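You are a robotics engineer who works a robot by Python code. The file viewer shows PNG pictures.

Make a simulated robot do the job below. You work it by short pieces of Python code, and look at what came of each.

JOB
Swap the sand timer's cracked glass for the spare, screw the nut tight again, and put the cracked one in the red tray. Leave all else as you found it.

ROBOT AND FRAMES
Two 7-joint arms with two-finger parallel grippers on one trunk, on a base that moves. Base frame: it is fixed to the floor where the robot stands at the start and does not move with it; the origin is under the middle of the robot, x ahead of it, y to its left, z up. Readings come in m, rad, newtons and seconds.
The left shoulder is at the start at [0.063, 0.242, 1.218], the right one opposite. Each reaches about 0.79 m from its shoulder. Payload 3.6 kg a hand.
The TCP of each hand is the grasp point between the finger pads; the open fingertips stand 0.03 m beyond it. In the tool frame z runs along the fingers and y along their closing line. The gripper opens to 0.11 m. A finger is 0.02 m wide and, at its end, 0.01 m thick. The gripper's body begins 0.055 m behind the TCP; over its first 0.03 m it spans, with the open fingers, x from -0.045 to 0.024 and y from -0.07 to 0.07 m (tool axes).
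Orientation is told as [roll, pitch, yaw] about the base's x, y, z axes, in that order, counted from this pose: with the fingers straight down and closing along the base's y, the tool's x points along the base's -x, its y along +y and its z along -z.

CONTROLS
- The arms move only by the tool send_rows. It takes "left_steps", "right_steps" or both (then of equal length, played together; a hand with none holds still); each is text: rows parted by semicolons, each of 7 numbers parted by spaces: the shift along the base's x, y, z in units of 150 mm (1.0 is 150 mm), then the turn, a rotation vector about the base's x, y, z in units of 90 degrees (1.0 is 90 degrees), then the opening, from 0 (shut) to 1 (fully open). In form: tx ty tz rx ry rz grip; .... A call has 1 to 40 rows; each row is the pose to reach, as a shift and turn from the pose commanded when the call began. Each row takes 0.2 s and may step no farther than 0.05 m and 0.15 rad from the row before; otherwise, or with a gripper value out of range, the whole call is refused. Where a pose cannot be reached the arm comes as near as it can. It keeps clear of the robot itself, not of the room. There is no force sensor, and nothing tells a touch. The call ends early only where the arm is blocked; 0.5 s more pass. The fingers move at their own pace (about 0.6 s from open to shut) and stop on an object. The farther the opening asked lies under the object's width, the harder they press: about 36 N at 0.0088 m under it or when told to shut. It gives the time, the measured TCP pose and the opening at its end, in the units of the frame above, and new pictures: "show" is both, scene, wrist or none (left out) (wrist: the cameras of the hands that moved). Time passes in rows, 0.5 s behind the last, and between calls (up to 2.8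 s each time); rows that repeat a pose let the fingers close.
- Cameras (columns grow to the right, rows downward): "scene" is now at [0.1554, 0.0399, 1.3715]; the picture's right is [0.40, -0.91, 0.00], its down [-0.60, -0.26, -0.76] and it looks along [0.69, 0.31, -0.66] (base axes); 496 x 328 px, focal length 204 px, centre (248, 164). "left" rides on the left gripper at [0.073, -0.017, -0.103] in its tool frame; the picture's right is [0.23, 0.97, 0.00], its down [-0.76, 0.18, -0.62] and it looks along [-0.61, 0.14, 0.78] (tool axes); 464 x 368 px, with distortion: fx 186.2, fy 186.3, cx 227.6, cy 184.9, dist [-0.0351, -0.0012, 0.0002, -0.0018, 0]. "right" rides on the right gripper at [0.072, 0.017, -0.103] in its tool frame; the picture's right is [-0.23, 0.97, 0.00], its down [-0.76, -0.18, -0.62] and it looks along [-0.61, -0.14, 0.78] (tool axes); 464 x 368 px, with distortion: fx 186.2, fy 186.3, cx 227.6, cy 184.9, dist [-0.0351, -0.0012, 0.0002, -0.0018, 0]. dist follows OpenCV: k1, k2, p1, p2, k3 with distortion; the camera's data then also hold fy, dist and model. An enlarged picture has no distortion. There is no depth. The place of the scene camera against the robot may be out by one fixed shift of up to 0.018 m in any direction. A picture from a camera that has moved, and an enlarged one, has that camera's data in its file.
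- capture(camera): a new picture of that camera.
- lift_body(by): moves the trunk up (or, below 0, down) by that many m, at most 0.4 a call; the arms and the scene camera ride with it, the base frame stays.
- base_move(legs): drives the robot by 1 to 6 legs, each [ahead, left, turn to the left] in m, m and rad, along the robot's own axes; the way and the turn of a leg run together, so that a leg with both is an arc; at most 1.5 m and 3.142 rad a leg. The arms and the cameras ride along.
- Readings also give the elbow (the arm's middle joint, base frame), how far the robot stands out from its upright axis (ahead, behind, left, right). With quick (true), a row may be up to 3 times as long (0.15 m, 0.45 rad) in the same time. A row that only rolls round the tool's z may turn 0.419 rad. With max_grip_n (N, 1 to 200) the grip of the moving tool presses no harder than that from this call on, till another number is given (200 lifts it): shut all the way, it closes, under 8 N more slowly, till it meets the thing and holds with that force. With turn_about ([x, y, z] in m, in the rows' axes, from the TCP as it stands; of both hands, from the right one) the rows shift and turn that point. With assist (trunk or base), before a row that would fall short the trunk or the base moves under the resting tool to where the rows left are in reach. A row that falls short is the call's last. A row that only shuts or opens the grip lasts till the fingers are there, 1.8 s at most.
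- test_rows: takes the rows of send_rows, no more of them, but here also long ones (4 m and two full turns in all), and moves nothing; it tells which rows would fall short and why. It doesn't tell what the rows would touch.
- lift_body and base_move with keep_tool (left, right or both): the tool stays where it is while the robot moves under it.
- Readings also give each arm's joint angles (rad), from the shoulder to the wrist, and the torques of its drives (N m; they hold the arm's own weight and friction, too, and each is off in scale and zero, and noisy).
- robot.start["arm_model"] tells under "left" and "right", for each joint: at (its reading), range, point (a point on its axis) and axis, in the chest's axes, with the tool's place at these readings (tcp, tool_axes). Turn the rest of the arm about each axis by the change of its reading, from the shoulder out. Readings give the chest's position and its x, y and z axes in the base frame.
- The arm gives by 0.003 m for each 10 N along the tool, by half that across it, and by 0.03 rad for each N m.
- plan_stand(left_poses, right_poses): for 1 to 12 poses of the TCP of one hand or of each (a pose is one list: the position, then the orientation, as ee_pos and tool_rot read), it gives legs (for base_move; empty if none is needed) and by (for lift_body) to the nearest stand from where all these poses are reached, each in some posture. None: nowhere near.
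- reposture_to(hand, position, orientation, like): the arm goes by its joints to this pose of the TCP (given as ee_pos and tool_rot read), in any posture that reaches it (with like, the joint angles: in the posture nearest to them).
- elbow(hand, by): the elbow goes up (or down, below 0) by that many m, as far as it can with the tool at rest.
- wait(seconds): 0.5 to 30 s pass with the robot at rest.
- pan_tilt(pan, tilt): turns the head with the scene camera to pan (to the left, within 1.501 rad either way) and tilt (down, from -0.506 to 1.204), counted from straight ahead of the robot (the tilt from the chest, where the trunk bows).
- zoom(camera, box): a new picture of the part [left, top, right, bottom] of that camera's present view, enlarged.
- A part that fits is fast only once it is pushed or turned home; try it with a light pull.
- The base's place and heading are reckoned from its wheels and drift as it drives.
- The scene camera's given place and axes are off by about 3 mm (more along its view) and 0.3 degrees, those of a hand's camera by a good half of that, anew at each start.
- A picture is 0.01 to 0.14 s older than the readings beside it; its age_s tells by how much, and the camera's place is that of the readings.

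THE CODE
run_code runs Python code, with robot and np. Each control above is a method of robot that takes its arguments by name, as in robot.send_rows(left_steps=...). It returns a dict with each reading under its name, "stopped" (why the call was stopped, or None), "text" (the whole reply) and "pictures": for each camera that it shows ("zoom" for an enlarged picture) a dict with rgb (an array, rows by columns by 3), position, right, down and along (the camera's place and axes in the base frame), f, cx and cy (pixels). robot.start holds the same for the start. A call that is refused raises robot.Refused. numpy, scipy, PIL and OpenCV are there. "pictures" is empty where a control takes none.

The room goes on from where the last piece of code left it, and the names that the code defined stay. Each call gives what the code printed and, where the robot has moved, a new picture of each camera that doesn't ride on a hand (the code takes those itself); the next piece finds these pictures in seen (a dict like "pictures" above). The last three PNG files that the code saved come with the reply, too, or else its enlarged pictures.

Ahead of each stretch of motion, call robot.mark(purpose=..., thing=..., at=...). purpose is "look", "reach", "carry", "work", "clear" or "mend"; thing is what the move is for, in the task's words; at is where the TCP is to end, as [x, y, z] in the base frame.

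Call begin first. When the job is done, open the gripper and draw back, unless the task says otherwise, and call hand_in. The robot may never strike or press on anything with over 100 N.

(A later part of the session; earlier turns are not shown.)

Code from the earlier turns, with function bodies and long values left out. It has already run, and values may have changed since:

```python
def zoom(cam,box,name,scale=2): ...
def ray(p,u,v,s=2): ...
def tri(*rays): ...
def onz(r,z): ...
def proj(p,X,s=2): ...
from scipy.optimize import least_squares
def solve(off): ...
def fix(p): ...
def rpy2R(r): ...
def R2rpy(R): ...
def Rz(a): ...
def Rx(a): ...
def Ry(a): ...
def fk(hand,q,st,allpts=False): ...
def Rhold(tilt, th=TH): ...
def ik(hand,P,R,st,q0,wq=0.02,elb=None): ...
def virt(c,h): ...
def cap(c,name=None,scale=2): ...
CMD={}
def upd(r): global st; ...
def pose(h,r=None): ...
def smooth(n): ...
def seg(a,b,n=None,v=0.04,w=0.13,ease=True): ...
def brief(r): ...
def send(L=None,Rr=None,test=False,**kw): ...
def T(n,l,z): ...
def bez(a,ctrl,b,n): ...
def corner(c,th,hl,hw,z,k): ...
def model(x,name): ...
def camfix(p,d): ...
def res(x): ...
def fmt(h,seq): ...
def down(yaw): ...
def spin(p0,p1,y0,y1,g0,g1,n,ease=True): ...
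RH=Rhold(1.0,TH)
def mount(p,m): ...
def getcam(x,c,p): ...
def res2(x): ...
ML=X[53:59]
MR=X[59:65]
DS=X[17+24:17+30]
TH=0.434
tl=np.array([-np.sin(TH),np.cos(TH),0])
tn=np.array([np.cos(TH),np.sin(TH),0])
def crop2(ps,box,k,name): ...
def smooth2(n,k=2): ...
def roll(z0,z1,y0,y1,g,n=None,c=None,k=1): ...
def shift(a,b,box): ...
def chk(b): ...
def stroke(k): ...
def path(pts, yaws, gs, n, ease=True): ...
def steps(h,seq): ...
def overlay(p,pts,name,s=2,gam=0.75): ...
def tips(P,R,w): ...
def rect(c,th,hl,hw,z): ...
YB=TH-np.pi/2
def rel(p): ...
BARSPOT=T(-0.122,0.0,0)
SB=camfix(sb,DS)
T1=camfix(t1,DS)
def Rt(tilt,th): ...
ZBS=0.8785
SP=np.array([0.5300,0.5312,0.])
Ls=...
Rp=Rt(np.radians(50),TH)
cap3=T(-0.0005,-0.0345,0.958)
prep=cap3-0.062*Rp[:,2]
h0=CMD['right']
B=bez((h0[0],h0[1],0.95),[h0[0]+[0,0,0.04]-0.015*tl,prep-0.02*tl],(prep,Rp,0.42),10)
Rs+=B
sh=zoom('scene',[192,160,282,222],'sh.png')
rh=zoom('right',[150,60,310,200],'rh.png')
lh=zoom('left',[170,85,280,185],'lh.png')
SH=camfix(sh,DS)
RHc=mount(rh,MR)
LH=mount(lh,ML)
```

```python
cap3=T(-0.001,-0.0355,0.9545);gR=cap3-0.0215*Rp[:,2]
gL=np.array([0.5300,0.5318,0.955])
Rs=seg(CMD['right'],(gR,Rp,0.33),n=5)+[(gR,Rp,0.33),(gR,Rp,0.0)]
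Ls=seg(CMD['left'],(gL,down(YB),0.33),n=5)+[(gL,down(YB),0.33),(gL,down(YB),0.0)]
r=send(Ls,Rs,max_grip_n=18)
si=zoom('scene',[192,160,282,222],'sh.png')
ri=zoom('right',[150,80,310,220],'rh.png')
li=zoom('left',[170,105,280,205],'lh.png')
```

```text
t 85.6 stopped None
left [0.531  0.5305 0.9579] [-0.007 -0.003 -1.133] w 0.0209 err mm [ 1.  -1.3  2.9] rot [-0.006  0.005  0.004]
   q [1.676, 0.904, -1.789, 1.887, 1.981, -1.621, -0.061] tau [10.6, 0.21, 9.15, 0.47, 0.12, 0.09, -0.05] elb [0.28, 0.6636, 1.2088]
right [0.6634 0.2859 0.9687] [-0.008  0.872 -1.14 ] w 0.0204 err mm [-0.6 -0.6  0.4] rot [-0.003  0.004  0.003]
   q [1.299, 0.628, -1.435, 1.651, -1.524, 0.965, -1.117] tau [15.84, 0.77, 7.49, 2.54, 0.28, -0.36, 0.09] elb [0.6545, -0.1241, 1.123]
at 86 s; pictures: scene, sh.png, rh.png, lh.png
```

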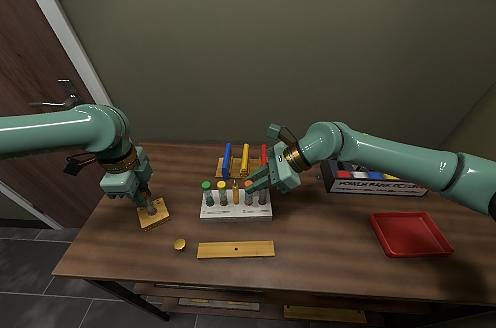

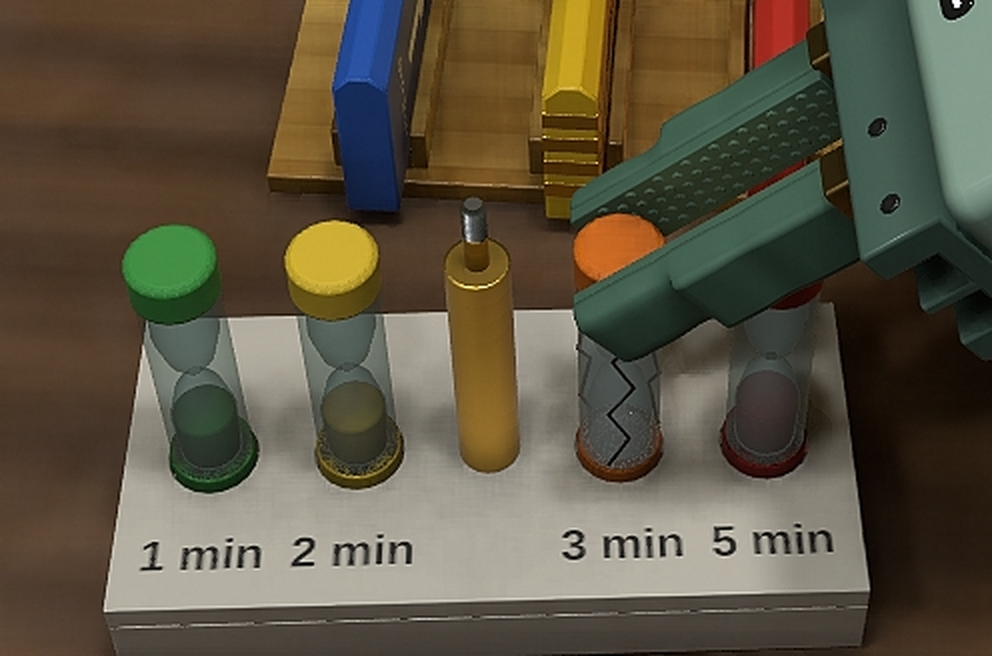

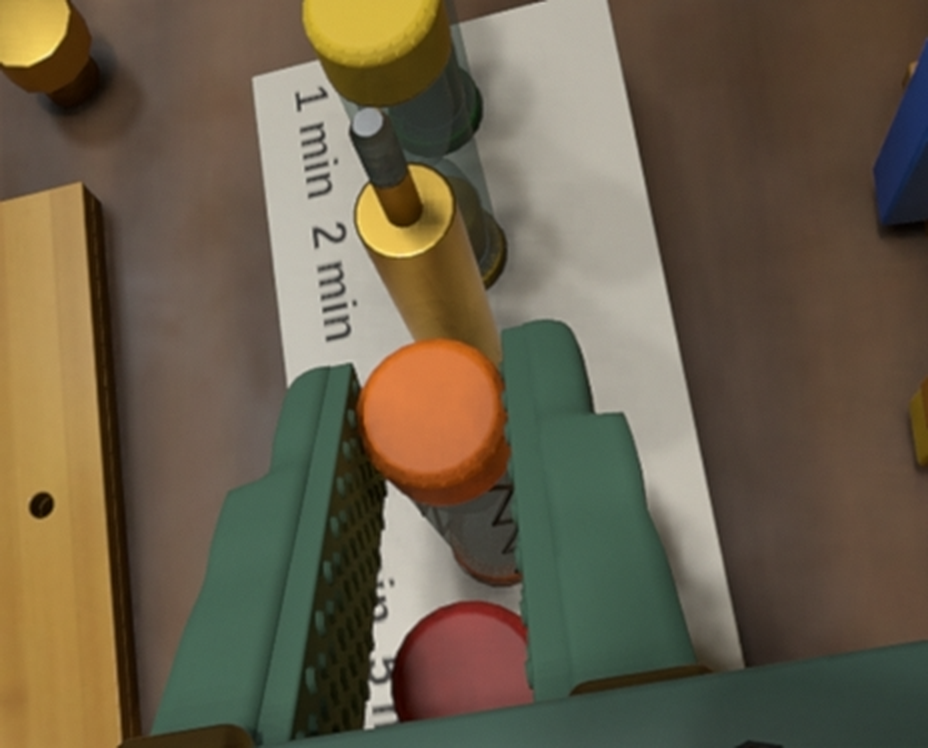

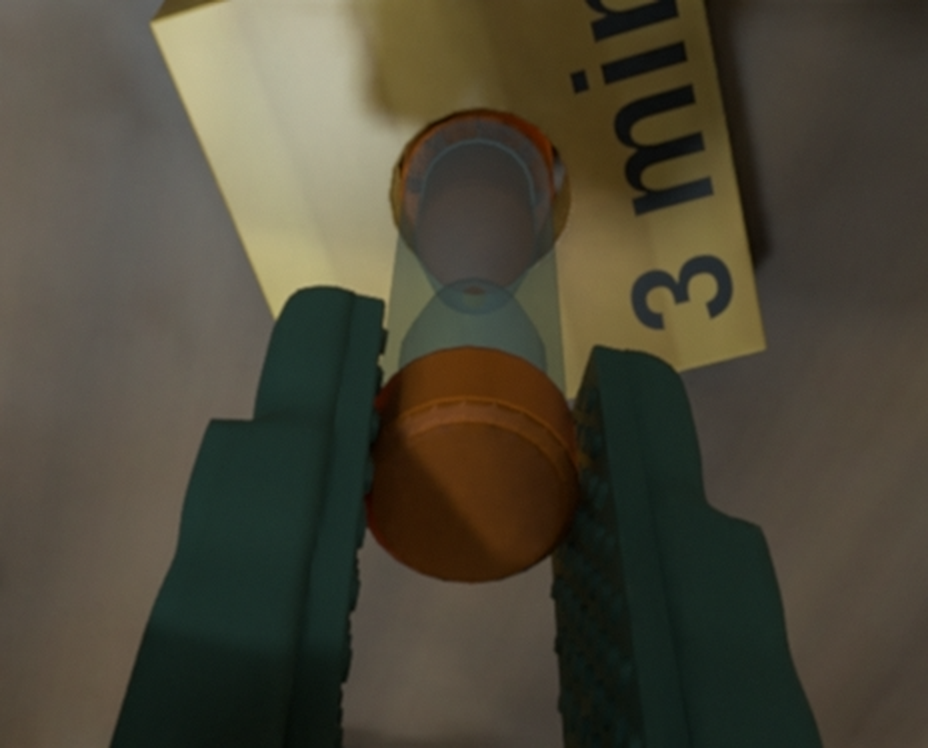

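```python
print('box',[rel(onz(ray(T1,*p),0.8524)).round(3) for p in [(200,292),(655,312)]],[rel(onz(ray(T1,*p),0.91)).round(3) for p in [(232,223),(724,243)]])
DY=np.radians(-22);dvec=Rz(TH+DY)@np.array([0,-1.,0])
TC=T(-0.099,-0.440,0.866);capT=TC-0.038*dvec
n=22
cp=path([cap3+[0,0,0.024],cap3+[0,0,0.034]-0.02*tn,T(-0.085,-0.05,0.99),T(-0.095,-0.28,0.995),capT+[0,0,0.06],capT+[0,0,0.022]],[0]*6,[0]*6,n,ease=False)
Rs=[(cap3+[0,0,dz]-0.0215*Rp[:,2],Rp,0) for dz in (0.003,0.009,0.016,0.024)]
caps=[cap3]*4
ts=np.r_[0,0,0,smooth(n-4),1]
for (c,_,_),t in zip(cp,ts):
    R=Rt(np.radians(50-90*t),TH+DY*t);Rs.append((c-0.0215*R[:,2],R,0));caps.append(c)
ZSEAT=0.9697
seat=T(-0.0013,-0.0340,0)
Ls=[(gL+[0,0,dz],down(YB),0) for dz in (0.003,0.009,0.017,0.026)]
Ls+=path([Ls[-1][0],gL+[0,0,0.055],T(-0.07,0.13,1.01),T(-0.07,-0.034,1.0),seat+[0,0,0.99]-0.012*tn,seat+[0,0,ZSEAT+0.013]],[YB]*6,[0]*6,n)
for a,b,c in zip(Ls,Rs,caps):
    bot=c+b[1]@Rp.T@np.array([0,0,-0.082])
    print(rel(a[0]).round(3),'| cap',rel(c).round(3),'bot',rel(bot).round(3),'wrist',rel(b[0]-0.19*b[1][:,2]).round(3))
print(steps('left',Ls),steps('right',Rs));_=send(Ls,Rs,test=True)
```

```text
box [array([ 0.044, -0.274,  0.852]), array([ 0.018, -0.56 ,  0.852])] [array([ 0.053, -0.281,  0.91 ]), array([ 0.027, -0.572,  0.91 ])]
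[-0.019  0.227  0.958] | cap [-0.001 -0.035  0.954] bot [-0.001 -0.035  0.872] wrist [-0.001 -0.198  1.093]
[-0.019  0.227  0.964] | cap [-0.001 -0.035  0.954] bot [-0.001 -0.035  0.872] wrist [-0.001 -0.198  1.099]
[-0.019  0.227  0.972] | cap [-0.001 -0.035  0.954] bot [-0.001 -0.035  0.872] wrist [-0.001 -0.198  1.106]
[-0.019  0.227  0.981] | cap [-0.001 -0.035  0.954] bot [-0.001 -0.035  0.872] wrist [-0.001 -0.198  1.114]
[-0.02   0.226  0.989] | cap [-0.021 -0.037  0.986] bot [-0.021 -0.037  0.904] wrist [-0.021 -0.199  1.121]
[-0.023  0.221  0.998] | cap [-0.042 -0.04   0.989] bot [-0.042 -0.04   0.907] wrist [-0.042 -0.202  1.125]
[-0.027  0.212  1.004] | cap [-0.062 -0.047  0.99 ] bot [-0.062 -0.047  0.908] wrist [-0.062 -0.209  1.125]
[-0.033  0.2    1.008] | cap [-0.074 -0.065  0.99 ] bot [-0.074 -0.069  0.908] wrist [-0.076 -0.22   1.134]
[-0.04   0.187  1.01 ] | cap [-0.08  -0.085  0.991] bot [-0.081 -0.094  0.909] wrist [-0.084 -0.231  1.144]
[-0.048  0.173  1.01 ] | cap [-0.085 -0.106  0.991] bot [-0.085 -0.121  0.911] wrist [-0.091 -0.24   1.154]
[-0.054  0.156  1.01 ] | cap [-0.087 -0.127  0.992] bot [-0.089 -0.149  0.913] wrist [-0.095 -0.247  1.165]
[-0.06   0.139  1.009] | cap [-0.089 -0.148  0.992] bot [-0.092 -0.177  0.915] wrist [-0.098 -0.252  1.176]
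[-0.064  0.12   1.009] | cap [-0.09  -0.17   0.993] bot [-0.094 -0.206  0.919] wrist [-0.1   -0.254  1.186]
[-0.067  0.101  1.008] | cap [-0.091 -0.191  0.993] bot [-0.097 -0.235  0.923] wrist [-0.1   -0.255  1.194]
[-0.069  0.081  1.007] | cap [-0.092 -0.212  0.992] bot [-0.1   -0.263  0.928] wrist [-0.099 -0.254  1.199]
[-0.07   0.061  1.006] | cap [-0.092 -0.234  0.99 ] bot [-0.103 -0.291  0.932] wrist [-0.096 -0.252  1.201]
[-0.07   0.042  1.005] | cap [-0.092 -0.255  0.988] bot [-0.106 -0.318  0.937] wrist [-0.091 -0.25   1.199]
[-0.069  0.023  1.003] | cap [-0.092 -0.276  0.984] bot [-0.109 -0.343  0.94 ] wrist [-0.086 -0.249  1.194]
[-0.067  0.005  1.002] | cap [-0.092 -0.297  0.979] bot [-0.112 -0.368  0.943] wrist [-0.079 -0.248  1.184]
[-0.063 -0.012  1.   ] | cap [-0.091 -0.317  0.972] bot [-0.114 -0.39   0.943] wrist [-0.071 -0.25   1.172]
[-0.056 -0.027  0.998] | cap [-0.09  -0.337  0.964] bot [-0.115 -0.412  0.942] wrist [-0.063 -0.253  1.156]
[-0.044 -0.034  0.995] | cap [-0.089 -0.355  0.953] bot [-0.116 -0.431  0.938] wrist [-0.054 -0.257  1.137]
[-0.03  -0.034  0.993] | cap [-0.087 -0.373  0.941] bot [-0.116 -0.449  0.932] wrist [-0.046 -0.263  1.117]
[-0.019 -0.034  0.99 ] | cap [-0.086 -0.388  0.926] bot [-0.116 -0.464  0.922] wrist [-0.04  -0.269  1.095]
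[-0.009 -0.034  0.986] | cap [-0.085 -0.4    0.909] bot [-0.116 -0.476  0.909] wrist [-0.034 -0.274  1.071]
[-0.001 -0.034  0.983] | cap [-0.085 -0.405  0.888] bot [-0.115 -0.481  0.888] wrist [-0.034 -0.279  1.05 ]
(np.float64(0.019840248628445648), np.float64(2.080723171946689e-16)) (np.float64(0.021494879775973776), np.float64(0.11511379414331818))
every row is in reach
at 86 s; pictures: scene
```

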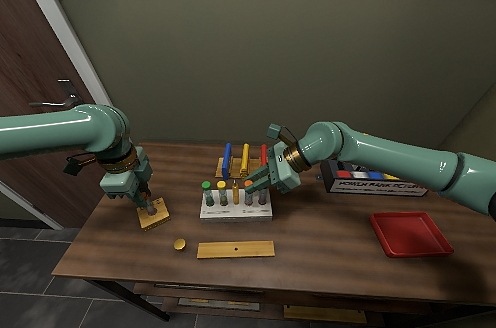

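```python
robot.mark(purpose='carry',thing='cracked glass (to the red tray) and spare glass (to its seat)',at=[float(x) for x in Rs[-1][0]])
r=send(Ls,Rs)
sj=zoom('scene',[215,178,275,218],'sh.png')
lj=zoom('left',[170,80,280,180],'lh.png')
rj=cap('right')
```

```text
t 91.3 stopped None
left [0.6544 0.3015 0.9858] [ 0.     0.    -1.135] w 0.0209 err mm [-1.8 -1.1  3.1] rot [0.    0.    0.002]
   q [1.723, 0.134, -1.752, 1.44, 2.135, -1.676, 0.267] tau [13.66, 1.06, 9.56, -0.27, 0.02, 0.14, -0.05] elb [0.4544, 0.505, 1.2237]
right [ 0.7371 -0.0577  0.9049] [-0.002 -0.696 -1.522] w 0.0205 err mm [ 1.4 -2.6  0.4] rot [ 0.002  0.002 -0.003]
   q [1.777, 0.752, -2.251, 1.758, -2.428, 2.0, -0.838] tau [14.18, -0.2, 5.88, -0.25, -0.16, 0.25, 0.1] elb [0.6602, -0.1612, 1.218]
at 91 s; pictures: scene, sh.png, lh.png, right.png
```

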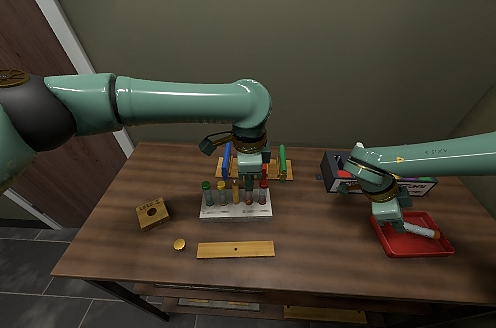

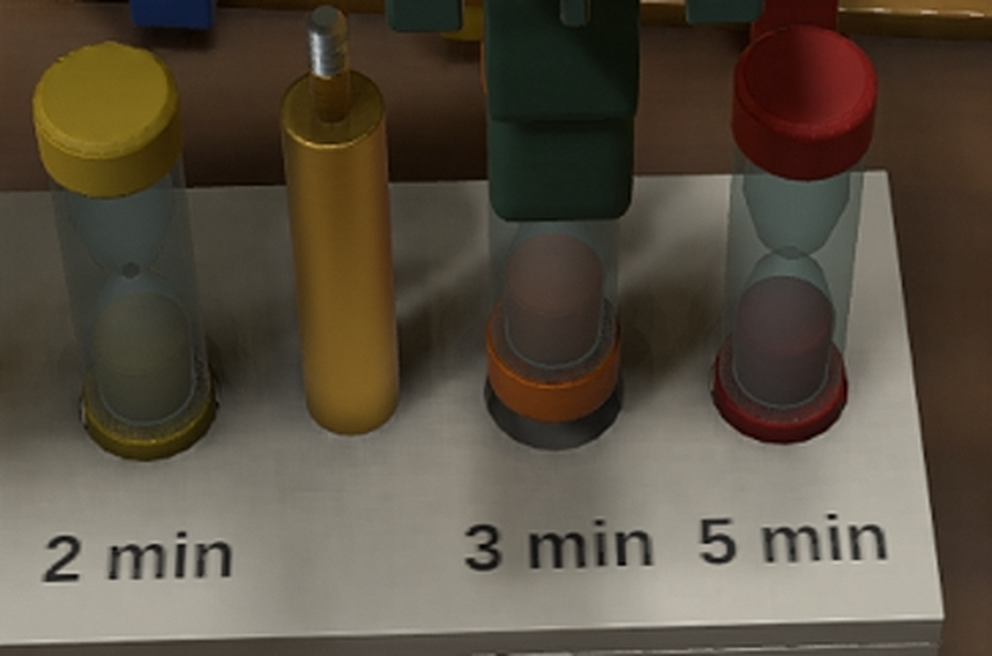

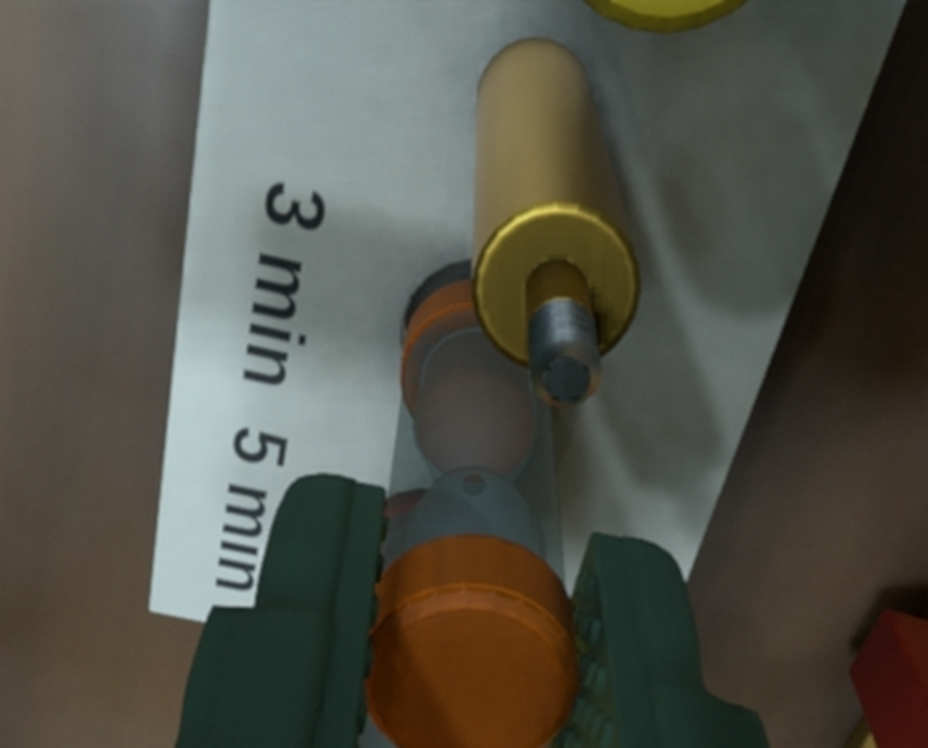

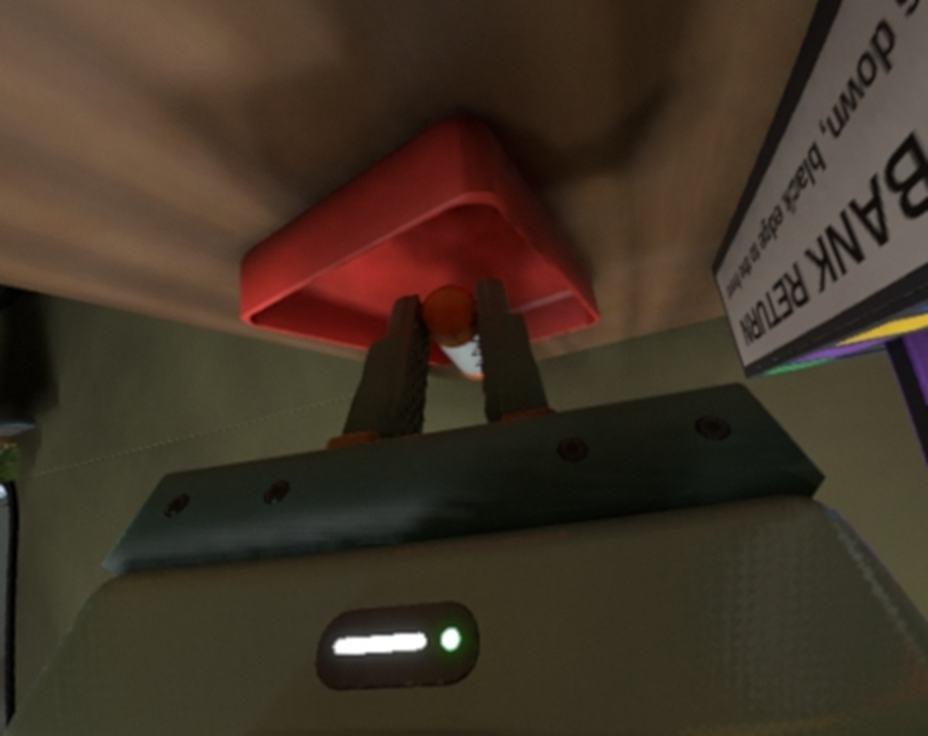

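```python
def circ(c,r,z=None,n=48):
    c=np.array([c[0],c[1],c[2] if z is None else z])
    return [c+r*np.array([np.cos(a),np.sin(a),0]) for a in np.linspace(0,2*np.pi,n,endpoint=False)]
def fitc(p,uv,z,r=None):
    P=np.array([onz(ray(p,*q),z) for q in uv])[:,:2]
    f=lambda x:np.linalg.norm(P-x[:2],axis=1)-(x[2] if r is None else r)
    s=least_squares(f,np.r_[P.mean(0),0.011]);return np.r_[s.x[:2],z],(s.x[2] if r is None else r),np.abs(s.fun).max()
SJ=camfix(sj,DS);LJ=mount(lj,ML)
c,rr,e=fitc(SJ,[(484,396),(490,419),(510,438),(553,449),(598,436),(618,414),(624,392)],0.8806);print('seat S',rel(c),rr,e)
c2,rr2,e=fitc(LJ,[(470,260),(445,266),(420,286),(406,312),(401,335)],0.8806,rr);print('seat L',rel(c2),rr2,e)
for zb in (0.886,0.8875,0.889):
    g1,_,e1=fitc(SJ,[(492,388),(515,413),(553,422),(592,411),(615,385)],zb,0.0108)
    g2,_,e2=fitc(LJ,[(470,279),(445,285),(422,303),(408,325)],zb,0.0108)
    print(zb,'foot S',((rel(g1)-rel(c))*1000).round(1),'foot L',((rel(g2)-rel(c2))*1000).round(1),e1,e2)
big=lambda p,box,k,name:crop2([p],box,k,name)
big(lj,(185,115,275,215),8,'c1.png');big(sj,(230,140,325,235),8,'c2.png')
tk=zoom('scene',[365,200,465,266],'t2.png')
```

```text
seat S [-0.0013 -0.0346  0.8806] 0.011887918223942272 0.00020070470253388643
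seat L [-0.0012 -0.036   0.8806] 0.011887918223942272 0.00011295996189960265
0.886 foot S [0.7 0.1 5.4] foot L [-0.4 -0.1  5.4] 0.00015440935681374814 7.077592834725532e-05
0.8875 foot S [-0.3  0.1  6.9] foot L [-0.5  0.4  6.9] 0.00013475893612666275 6.479497354471529e-05
0.889 foot S [-1.3  0.2  8.4] foot L [-0.5  0.9  8.4] 0.0001152752511711895 6.085410671100022e-05
at 91 s; pictures: c1.png, c2.png, t2.png
```

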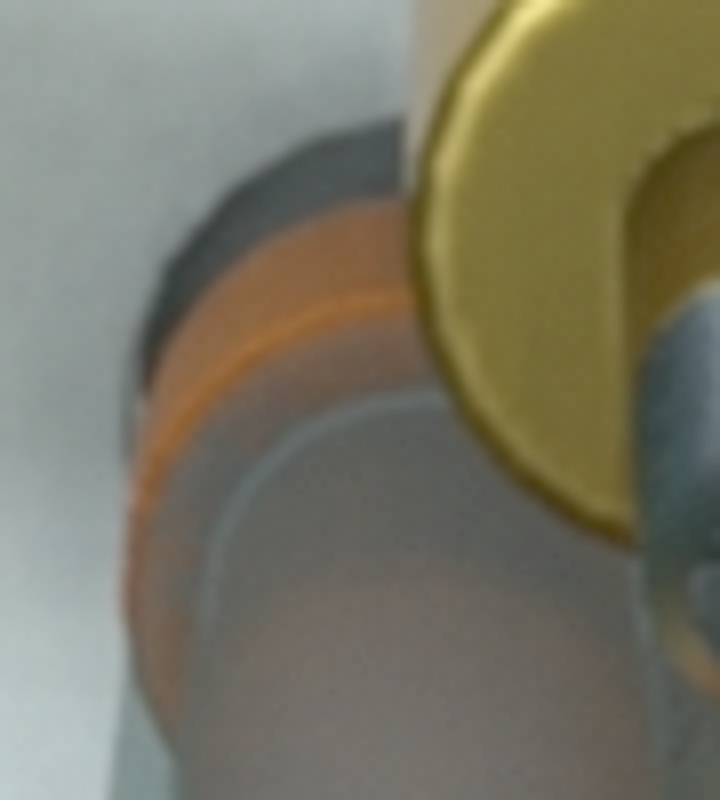

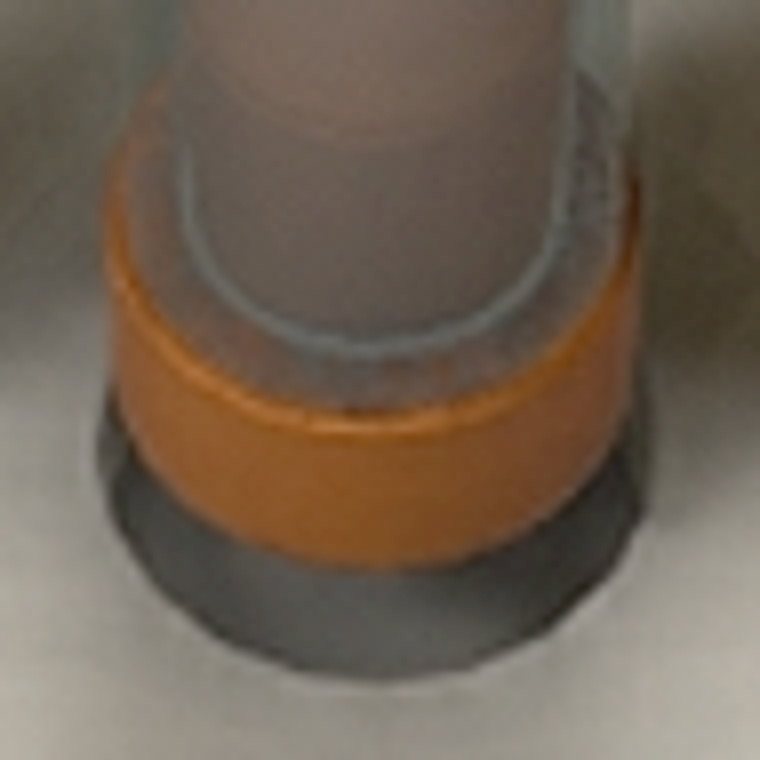

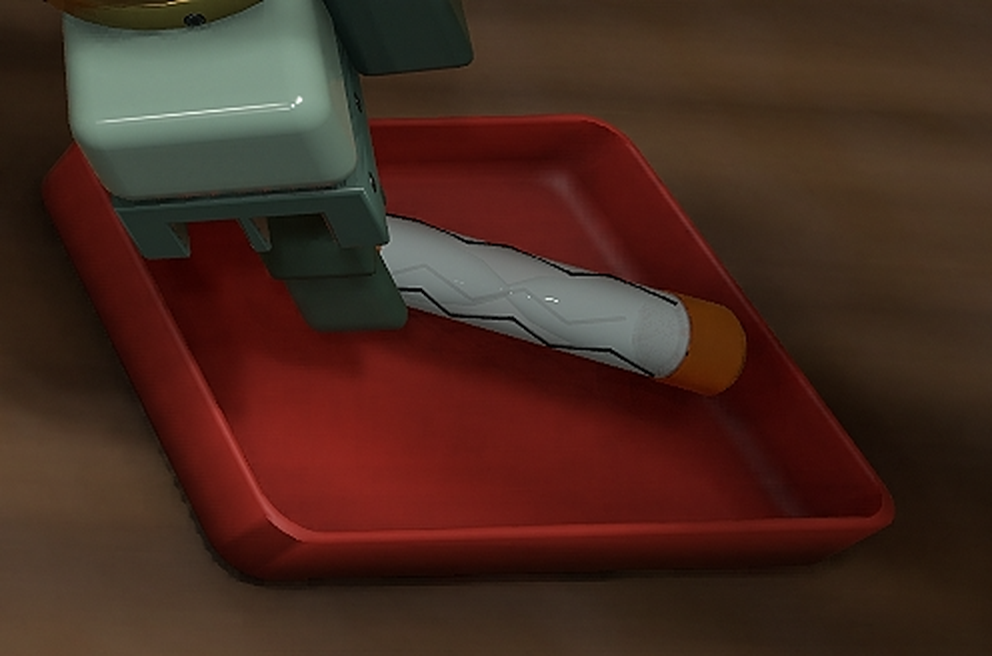

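```python
pL=CMD['left'][0]+0.0004*tn-0.0002*tl
Ls=[(pL-[0,0,dz],down(YB),0) for dz in (0.002,0.005,0.008,0.011,0.013,0.0138)]
pR,RR,_=CMD['right']
Rs=[(pR-[0,0,dz],RR,0) for dz in (0.004,0.009,0.014,0.018,0.0205,0.022)]
r=send(Ls,Rs)
sk=zoom('scene',[215,178,275,218],'sh.png')
tk=zoom('scene',[365,200,465,266],'t2.png')
rk=zoom('right',[170,110,290,200],'rk.png')
```

```text
t 92.7 stopped None
left [0.6565 0.3012 0.9706] [ 0.     0.    -1.135] w 0.0209 err mm [-0.1 -1.4  1.7] rot [0.    0.    0.002]
   q [1.695, 0.133, -1.761, 1.429, 2.101, -1.655, 0.257] tau [12.14, 0.66, 8.94, -0.36, 0.01, 0.17, -0.09] elb [0.4552, 0.5053, 1.2132]
right [ 0.7358 -0.0558  0.8837] [-0.002 -0.696 -1.524] w 0.0204 err mm [ 0.1 -0.7  1.2] rot [ 0.002  0.002 -0.005]
   q [1.714, 0.731, -2.241, 1.712, -2.433, 1.962, -0.81] tau [13.25, -0.54, 5.42, 0.2, -0.21, -0.17, 0.13] elb [0.6628, -0.1541, 1.2029]
at 93 s; pictures: scene, sh.png, t2.png, rk.png
```

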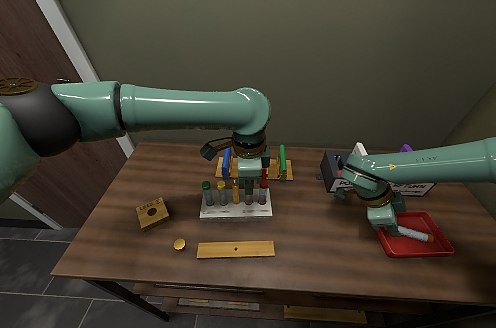

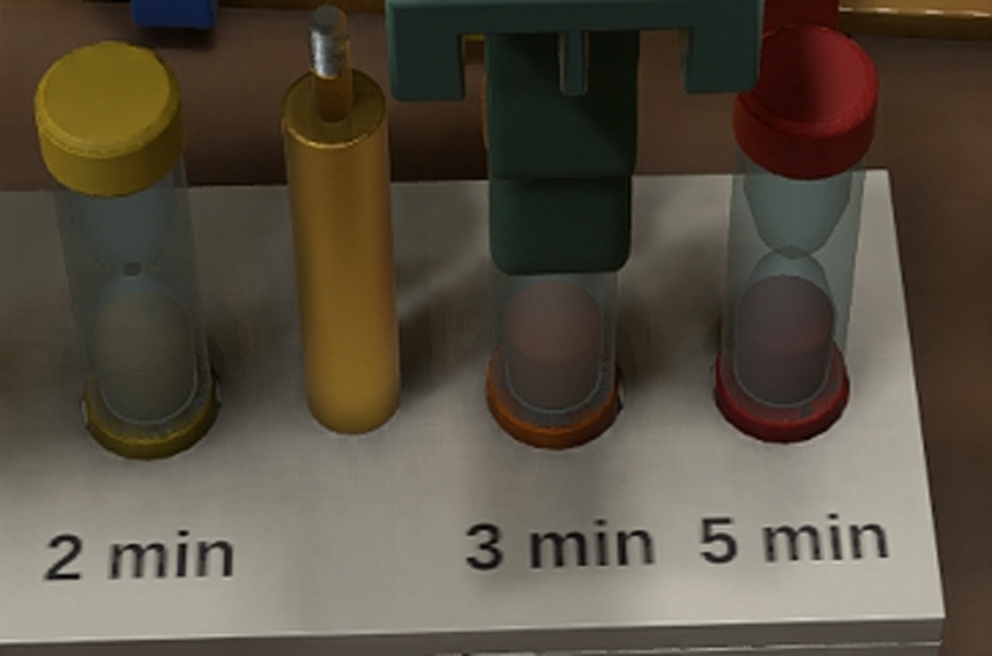

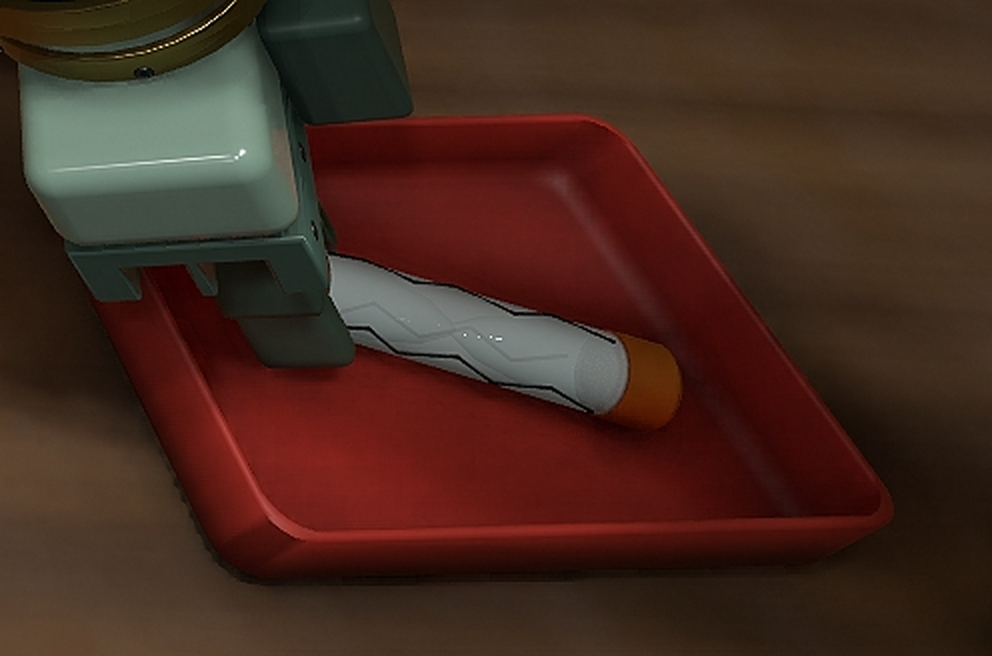

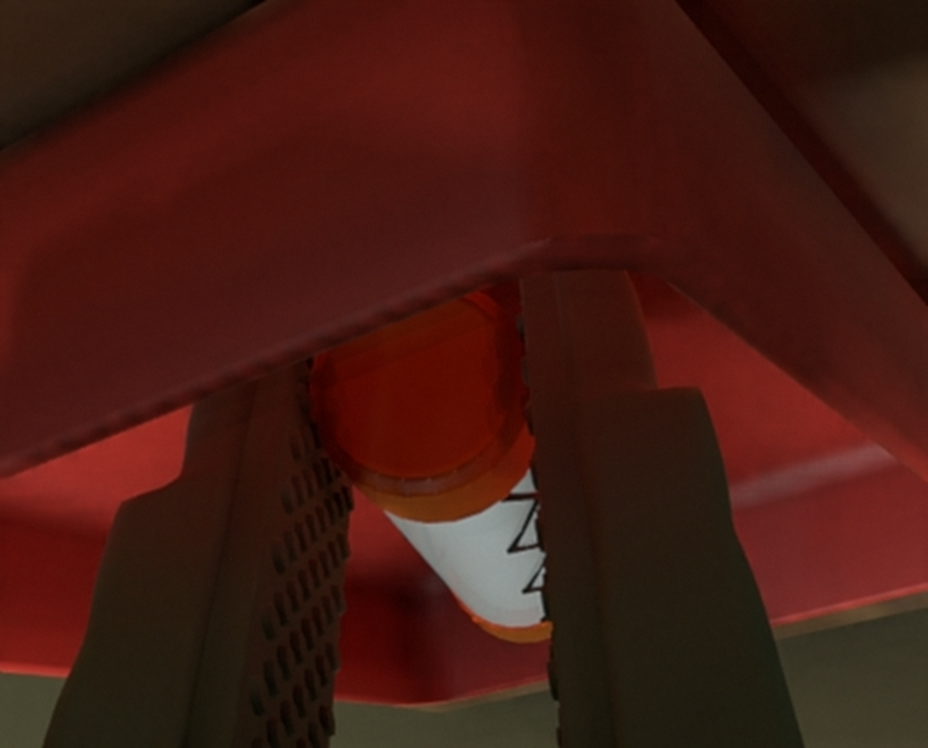

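```python
robot.mark(purpose='clear',thing='cracked glass and spare glass',at=[float(x) for x in CMD['left'][0]+[0,0,0.05]])
pL=CMD['left'][0];pR,RR,_=CMD['right']
r=send([(pL,down(YB),0.30)],[(pR,RR,0.29)])
sk=zoom('scene',[215,178,275,218],'sh.png')
tk=zoom('scene',[365,200,465,266],'t2.png')
lk=zoom('left',[170,100,280,200],'lh.png')
```

```text
t 93.5 stopped None
left [0.6567 0.3014 0.9708] [ 0.     0.    -1.135] w 0.0329 err mm [ 0.1 -1.2  1.9] rot [0.    0.    0.002]
   q [1.693, 0.133, -1.759, 1.428, 2.1, -1.655, 0.255] tau [13.43, 0.31, 9.81, 0.09, 0.01, 0.11, -0.03] elb [0.4561, 0.5061, 1.2135]
right [ 0.7351 -0.0559  0.8833] [-0.001 -0.698 -1.525] w 0.0318 err mm [-0.6 -0.8  0.8] rot [ 0.     0.001 -0.005]
   q [1.714, 0.728, -2.243, 1.71, -2.433, 1.963, -0.81] tau [14.14, 0.21, 5.52, 0.26, -0.13, 0.01, 0.09] elb [0.6651, -0.1548, 1.2083]
at 94 s; pictures: scene, sh.png, t2.png, lh.png
```

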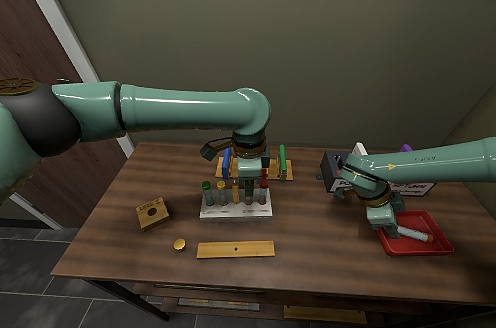

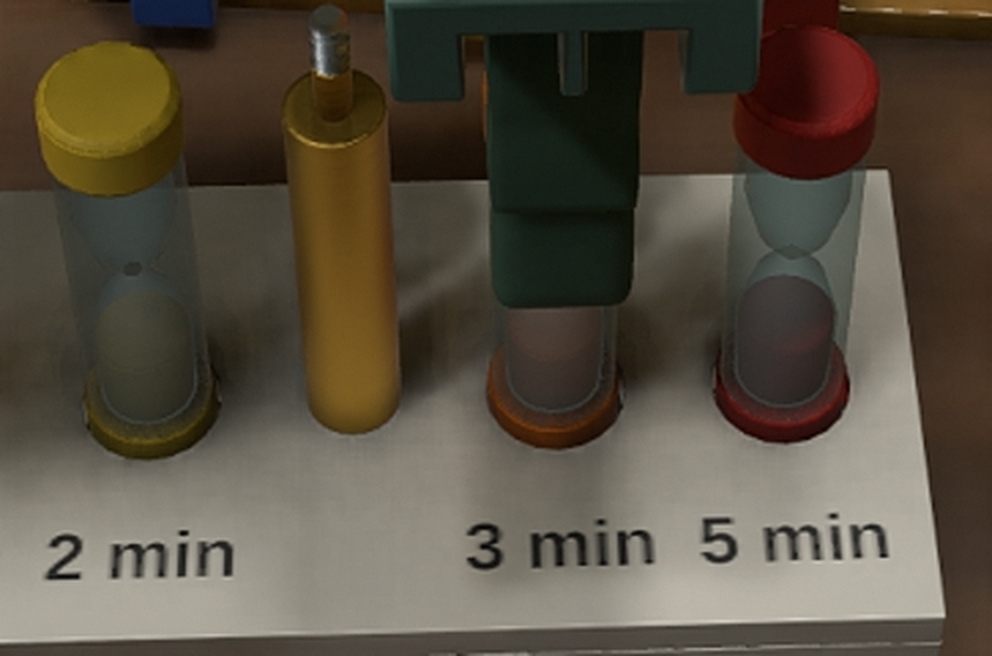

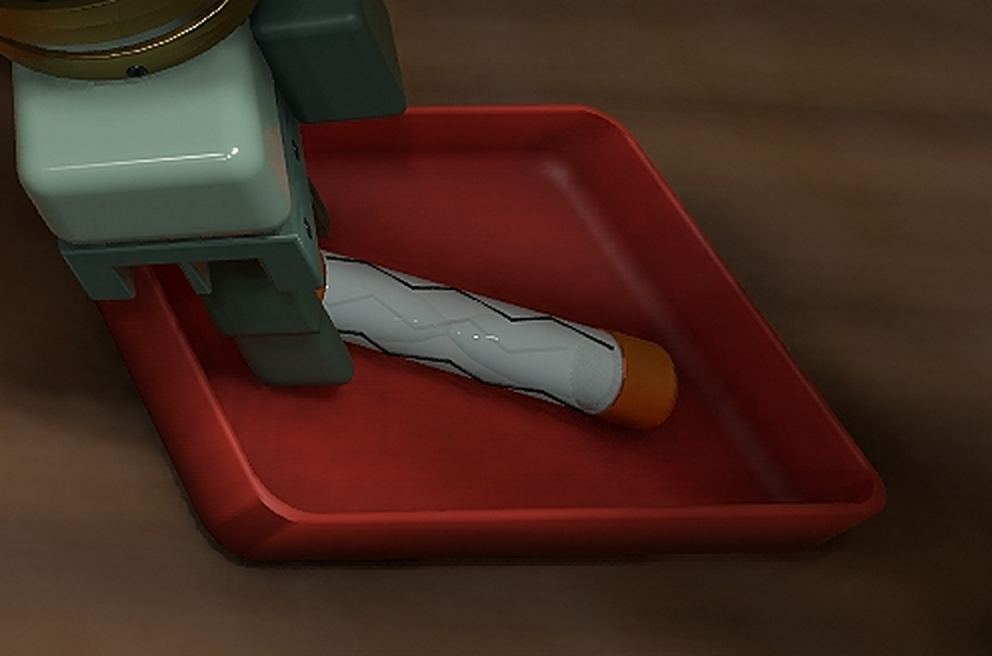

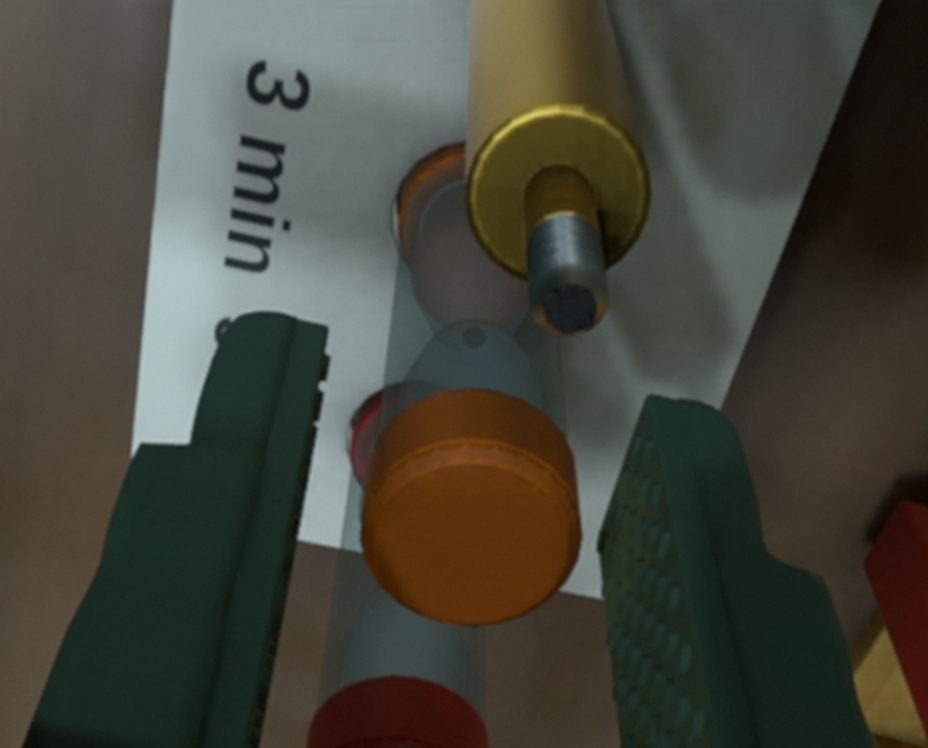

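```python
pL=CMD['left'][0];pR,RR,_=CMD['right']
ZBP=0.8805
Ls=[(pL+[0,0,dz],down(YB),0.30) for dz in (0.005,0.014,0.026)]
Ls+=path([Ls[-1][0],pL+[0,0,0.06],T(-0.06,-0.02,1.035),BARSPOT+[0,0,1.01],BARSPOT+[0,0,0.92],BARSPOT+[0,0,ZBP]],[YB]*6,[0.30,0.32,0.42,0.5,0.5,0.48],16)
hold=T(-0.0012,-0.0855,0.886)
n=20
cp=path([pR+[0,0,0.022]-0.002*tn,pR+[0,0,0.09],T(-0.05,-0.29,1.01),hold-0.16*RH[:,2],hold-0.055*RH[:,2]],[0]*5,[0.29,0.35,0.7,1,1],n,ease=False)
ts=np.r_[0,smooth(n-3),1,1]
Rs=[(pR+[0,0,0.004]-0.001*tn,RR,0.29),(pR+[0,0,0.011]-0.002*tn,RR,0.29),(pR+[0,0,0.022]-0.002*tn,RR,0.29)]
for (c,_,g),t in zip(cp,ts): Rs.append((c,Rt(np.radians(-40)+t*(1.0+np.radians(40)),TH+DY*(1-t)),g))
RH=Rt(1.0,TH)
Rs+=[(hold-d*RH[:,2],RH,1.0) for d in (0.038,0.022,0.009,0.0)]
Ls+=[Ls[-1]]*(len(Rs)-len(Ls))
for a,b in zip(Ls,Rs): print(rel(a[0]).round(3),'| tip',rel(b[0]+0.03*b[1][:,2]).round(3),'cam',rel(b[0]+b[1]@[0.072,0.017,-0.103]).round(3),round(b[2],2))
print(steps('left',Ls),steps('right',Rs));_=send(Ls,Rs,test=True)
```

```text
[-0.001 -0.034  0.974] | tip [-0.088 -0.41   0.863] cam [-0.019 -0.286  0.919] 0.29
[-0.001 -0.034  0.983] | tip [-0.089 -0.41   0.87 ] cam [-0.02  -0.286  0.926] 0.29
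[-0.001 -0.034  0.995] | tip [-0.089 -0.41   0.881] cam [-0.02  -0.286  0.937] 0.29
[-0.002 -0.034  1.005] | tip [-0.088 -0.409  0.899] cam [-0.02  -0.285  0.955] 0.31
[-0.005 -0.033  1.017] | tip [-0.086 -0.404  0.916] cam [-0.02  -0.283  0.979] 0.33
[-0.015 -0.031  1.027] | tip [-0.083 -0.397  0.931] cam [-0.021 -0.278  1.004] 0.37
[-0.031 -0.027  1.032] | tip [-0.079 -0.385  0.944] cam [-0.021 -0.272  1.028] 0.41
[-0.049 -0.022  1.032] | tip [-0.074 -0.37   0.954] cam [-0.021 -0.264  1.05 ] 0.46
[-0.069 -0.017  1.03 ] | tip [-0.068 -0.352  0.961] cam [-0.021 -0.255  1.069] 0.52
[-0.088 -0.011  1.024] | tip [-0.062 -0.332  0.966] cam [-0.021 -0.247  1.086] 0.57
[-0.106 -0.005  1.013] | tip [-0.055 -0.312  0.969] cam [-0.021 -0.241  1.099] 0.63
[-0.117 -0.001  0.995] | tip [-0.048 -0.292  0.971] cam [-0.019 -0.237  1.109] 0.69
[-0.122 -0.     0.974] | tip [-0.039 -0.273  0.97 ] cam [-0.015 -0.235  1.115] 0.75
[-0.122  0.     0.954] | tip [-0.03  -0.254  0.967] cam [-0.01  -0.234  1.117] 0.81
[-0.122 -0.     0.935] | tip [-0.021 -0.237  0.962] cam [-0.004 -0.234  1.113] 0.87
[-0.122 -0.     0.918] | tip [-0.014 -0.22   0.956] cam [ 0.001 -0.234  1.106] 0.91
[-0.122 -0.     0.903] | tip [-0.01  -0.202  0.949] cam [ 0.005 -0.233  1.097] 0.94
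[-0.122 -0.     0.89 ] | tip [-0.006 -0.185  0.942] cam [ 0.009 -0.229  1.087] 0.96
[-0.122 -0.     0.88 ] | tip [-0.004 -0.169  0.934] cam [ 0.011 -0.225  1.075] 0.98
[-0.122 -0.     0.88 ] | tip [-0.003 -0.152  0.927] cam [ 0.013 -0.218  1.063] 0.99
[-0.122 -0.     0.88 ] | tip [-0.002 -0.136  0.919] cam [ 0.015 -0.209  1.051] 1.0
[-0.122 -0.     0.88 ] | tip [-0.001 -0.121  0.909] cam [ 0.016 -0.195  1.042] 1.0
[-0.122 -0.     0.88 ] | tip [-0.001 -0.107  0.9  ] cam [ 0.016 -0.18   1.032] 1.0
[-0.122 -0.     0.88 ] | tip [-0.001 -0.092  0.89 ] cam [ 0.016 -0.165  1.023] 1.0
[-0.122 -0.     0.88 ] | tip [-0.001 -0.079  0.882] cam [ 0.016 -0.152  1.014] 1.0
[-0.122 -0.     0.88 ] | tip [-0.001 -0.068  0.875] cam [ 0.016 -0.141  1.007] 1.0
[-0.122 -0.     0.88 ] | tip [-0.001 -0.06   0.87 ] cam [ 0.016 -0.133  1.002] 1.0
(np.float64(0.021708775752395965), np.float64(2.117518381967148e-16)) (np.float64(0.01775595855546144), np.float64(0.13152121169095207))
every row is in reach
at 94 s; pictures: scene
```

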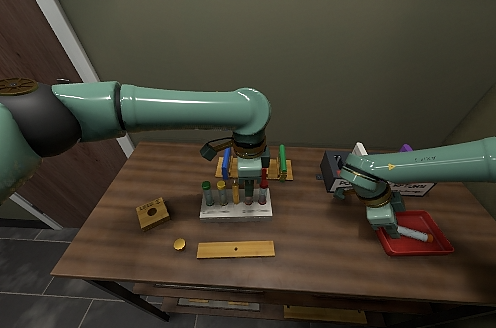

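```python
robot.mark(purpose='reach',thing="timer's top bar (left hand) and base (right hand)",at=[float(x) for x in BARSPOT+[0,0,ZBP]])
r=send(Ls,Rs)
lm=zoom('left',[190,120,270,185],'lh.png')
cr=cap('right')
tk=zoom('scene',[365,200,465,266],'t2.png')
```

```text
t 99.3 stopped None
left [0.5325 0.2826 0.8823] [-0.005  0.001 -1.132] w 0.0523 err mm [ 0.1 -0.1  1.8] rot [-0.001  0.005  0.005]
   q [1.567, 0.248, -1.927, 1.89, 1.758, -1.478, 0.595] tau [11.05, 0.29, 9.41, 1.14, 0.06, 0.09, -0.07] elb [0.4361, 0.5352, 1.1719]
right [0.6778 0.2557 0.8864] [-0.009  1.004 -1.14 ] w 0.1076 err mm [-0.1 -0.2  0.4] rot [0.002 0.006 0.004]
   q [1.141, 0.658, -1.485, 1.468, -1.173, 0.86, -1.588] tau [14.69, 1.94, 7.18, 2.95, 0.48, -0.11, 0.1] elb [0.6348, -0.1391, 1.0842]
at 99 s; pictures: scene, lh.png, right.png, t2.png
```

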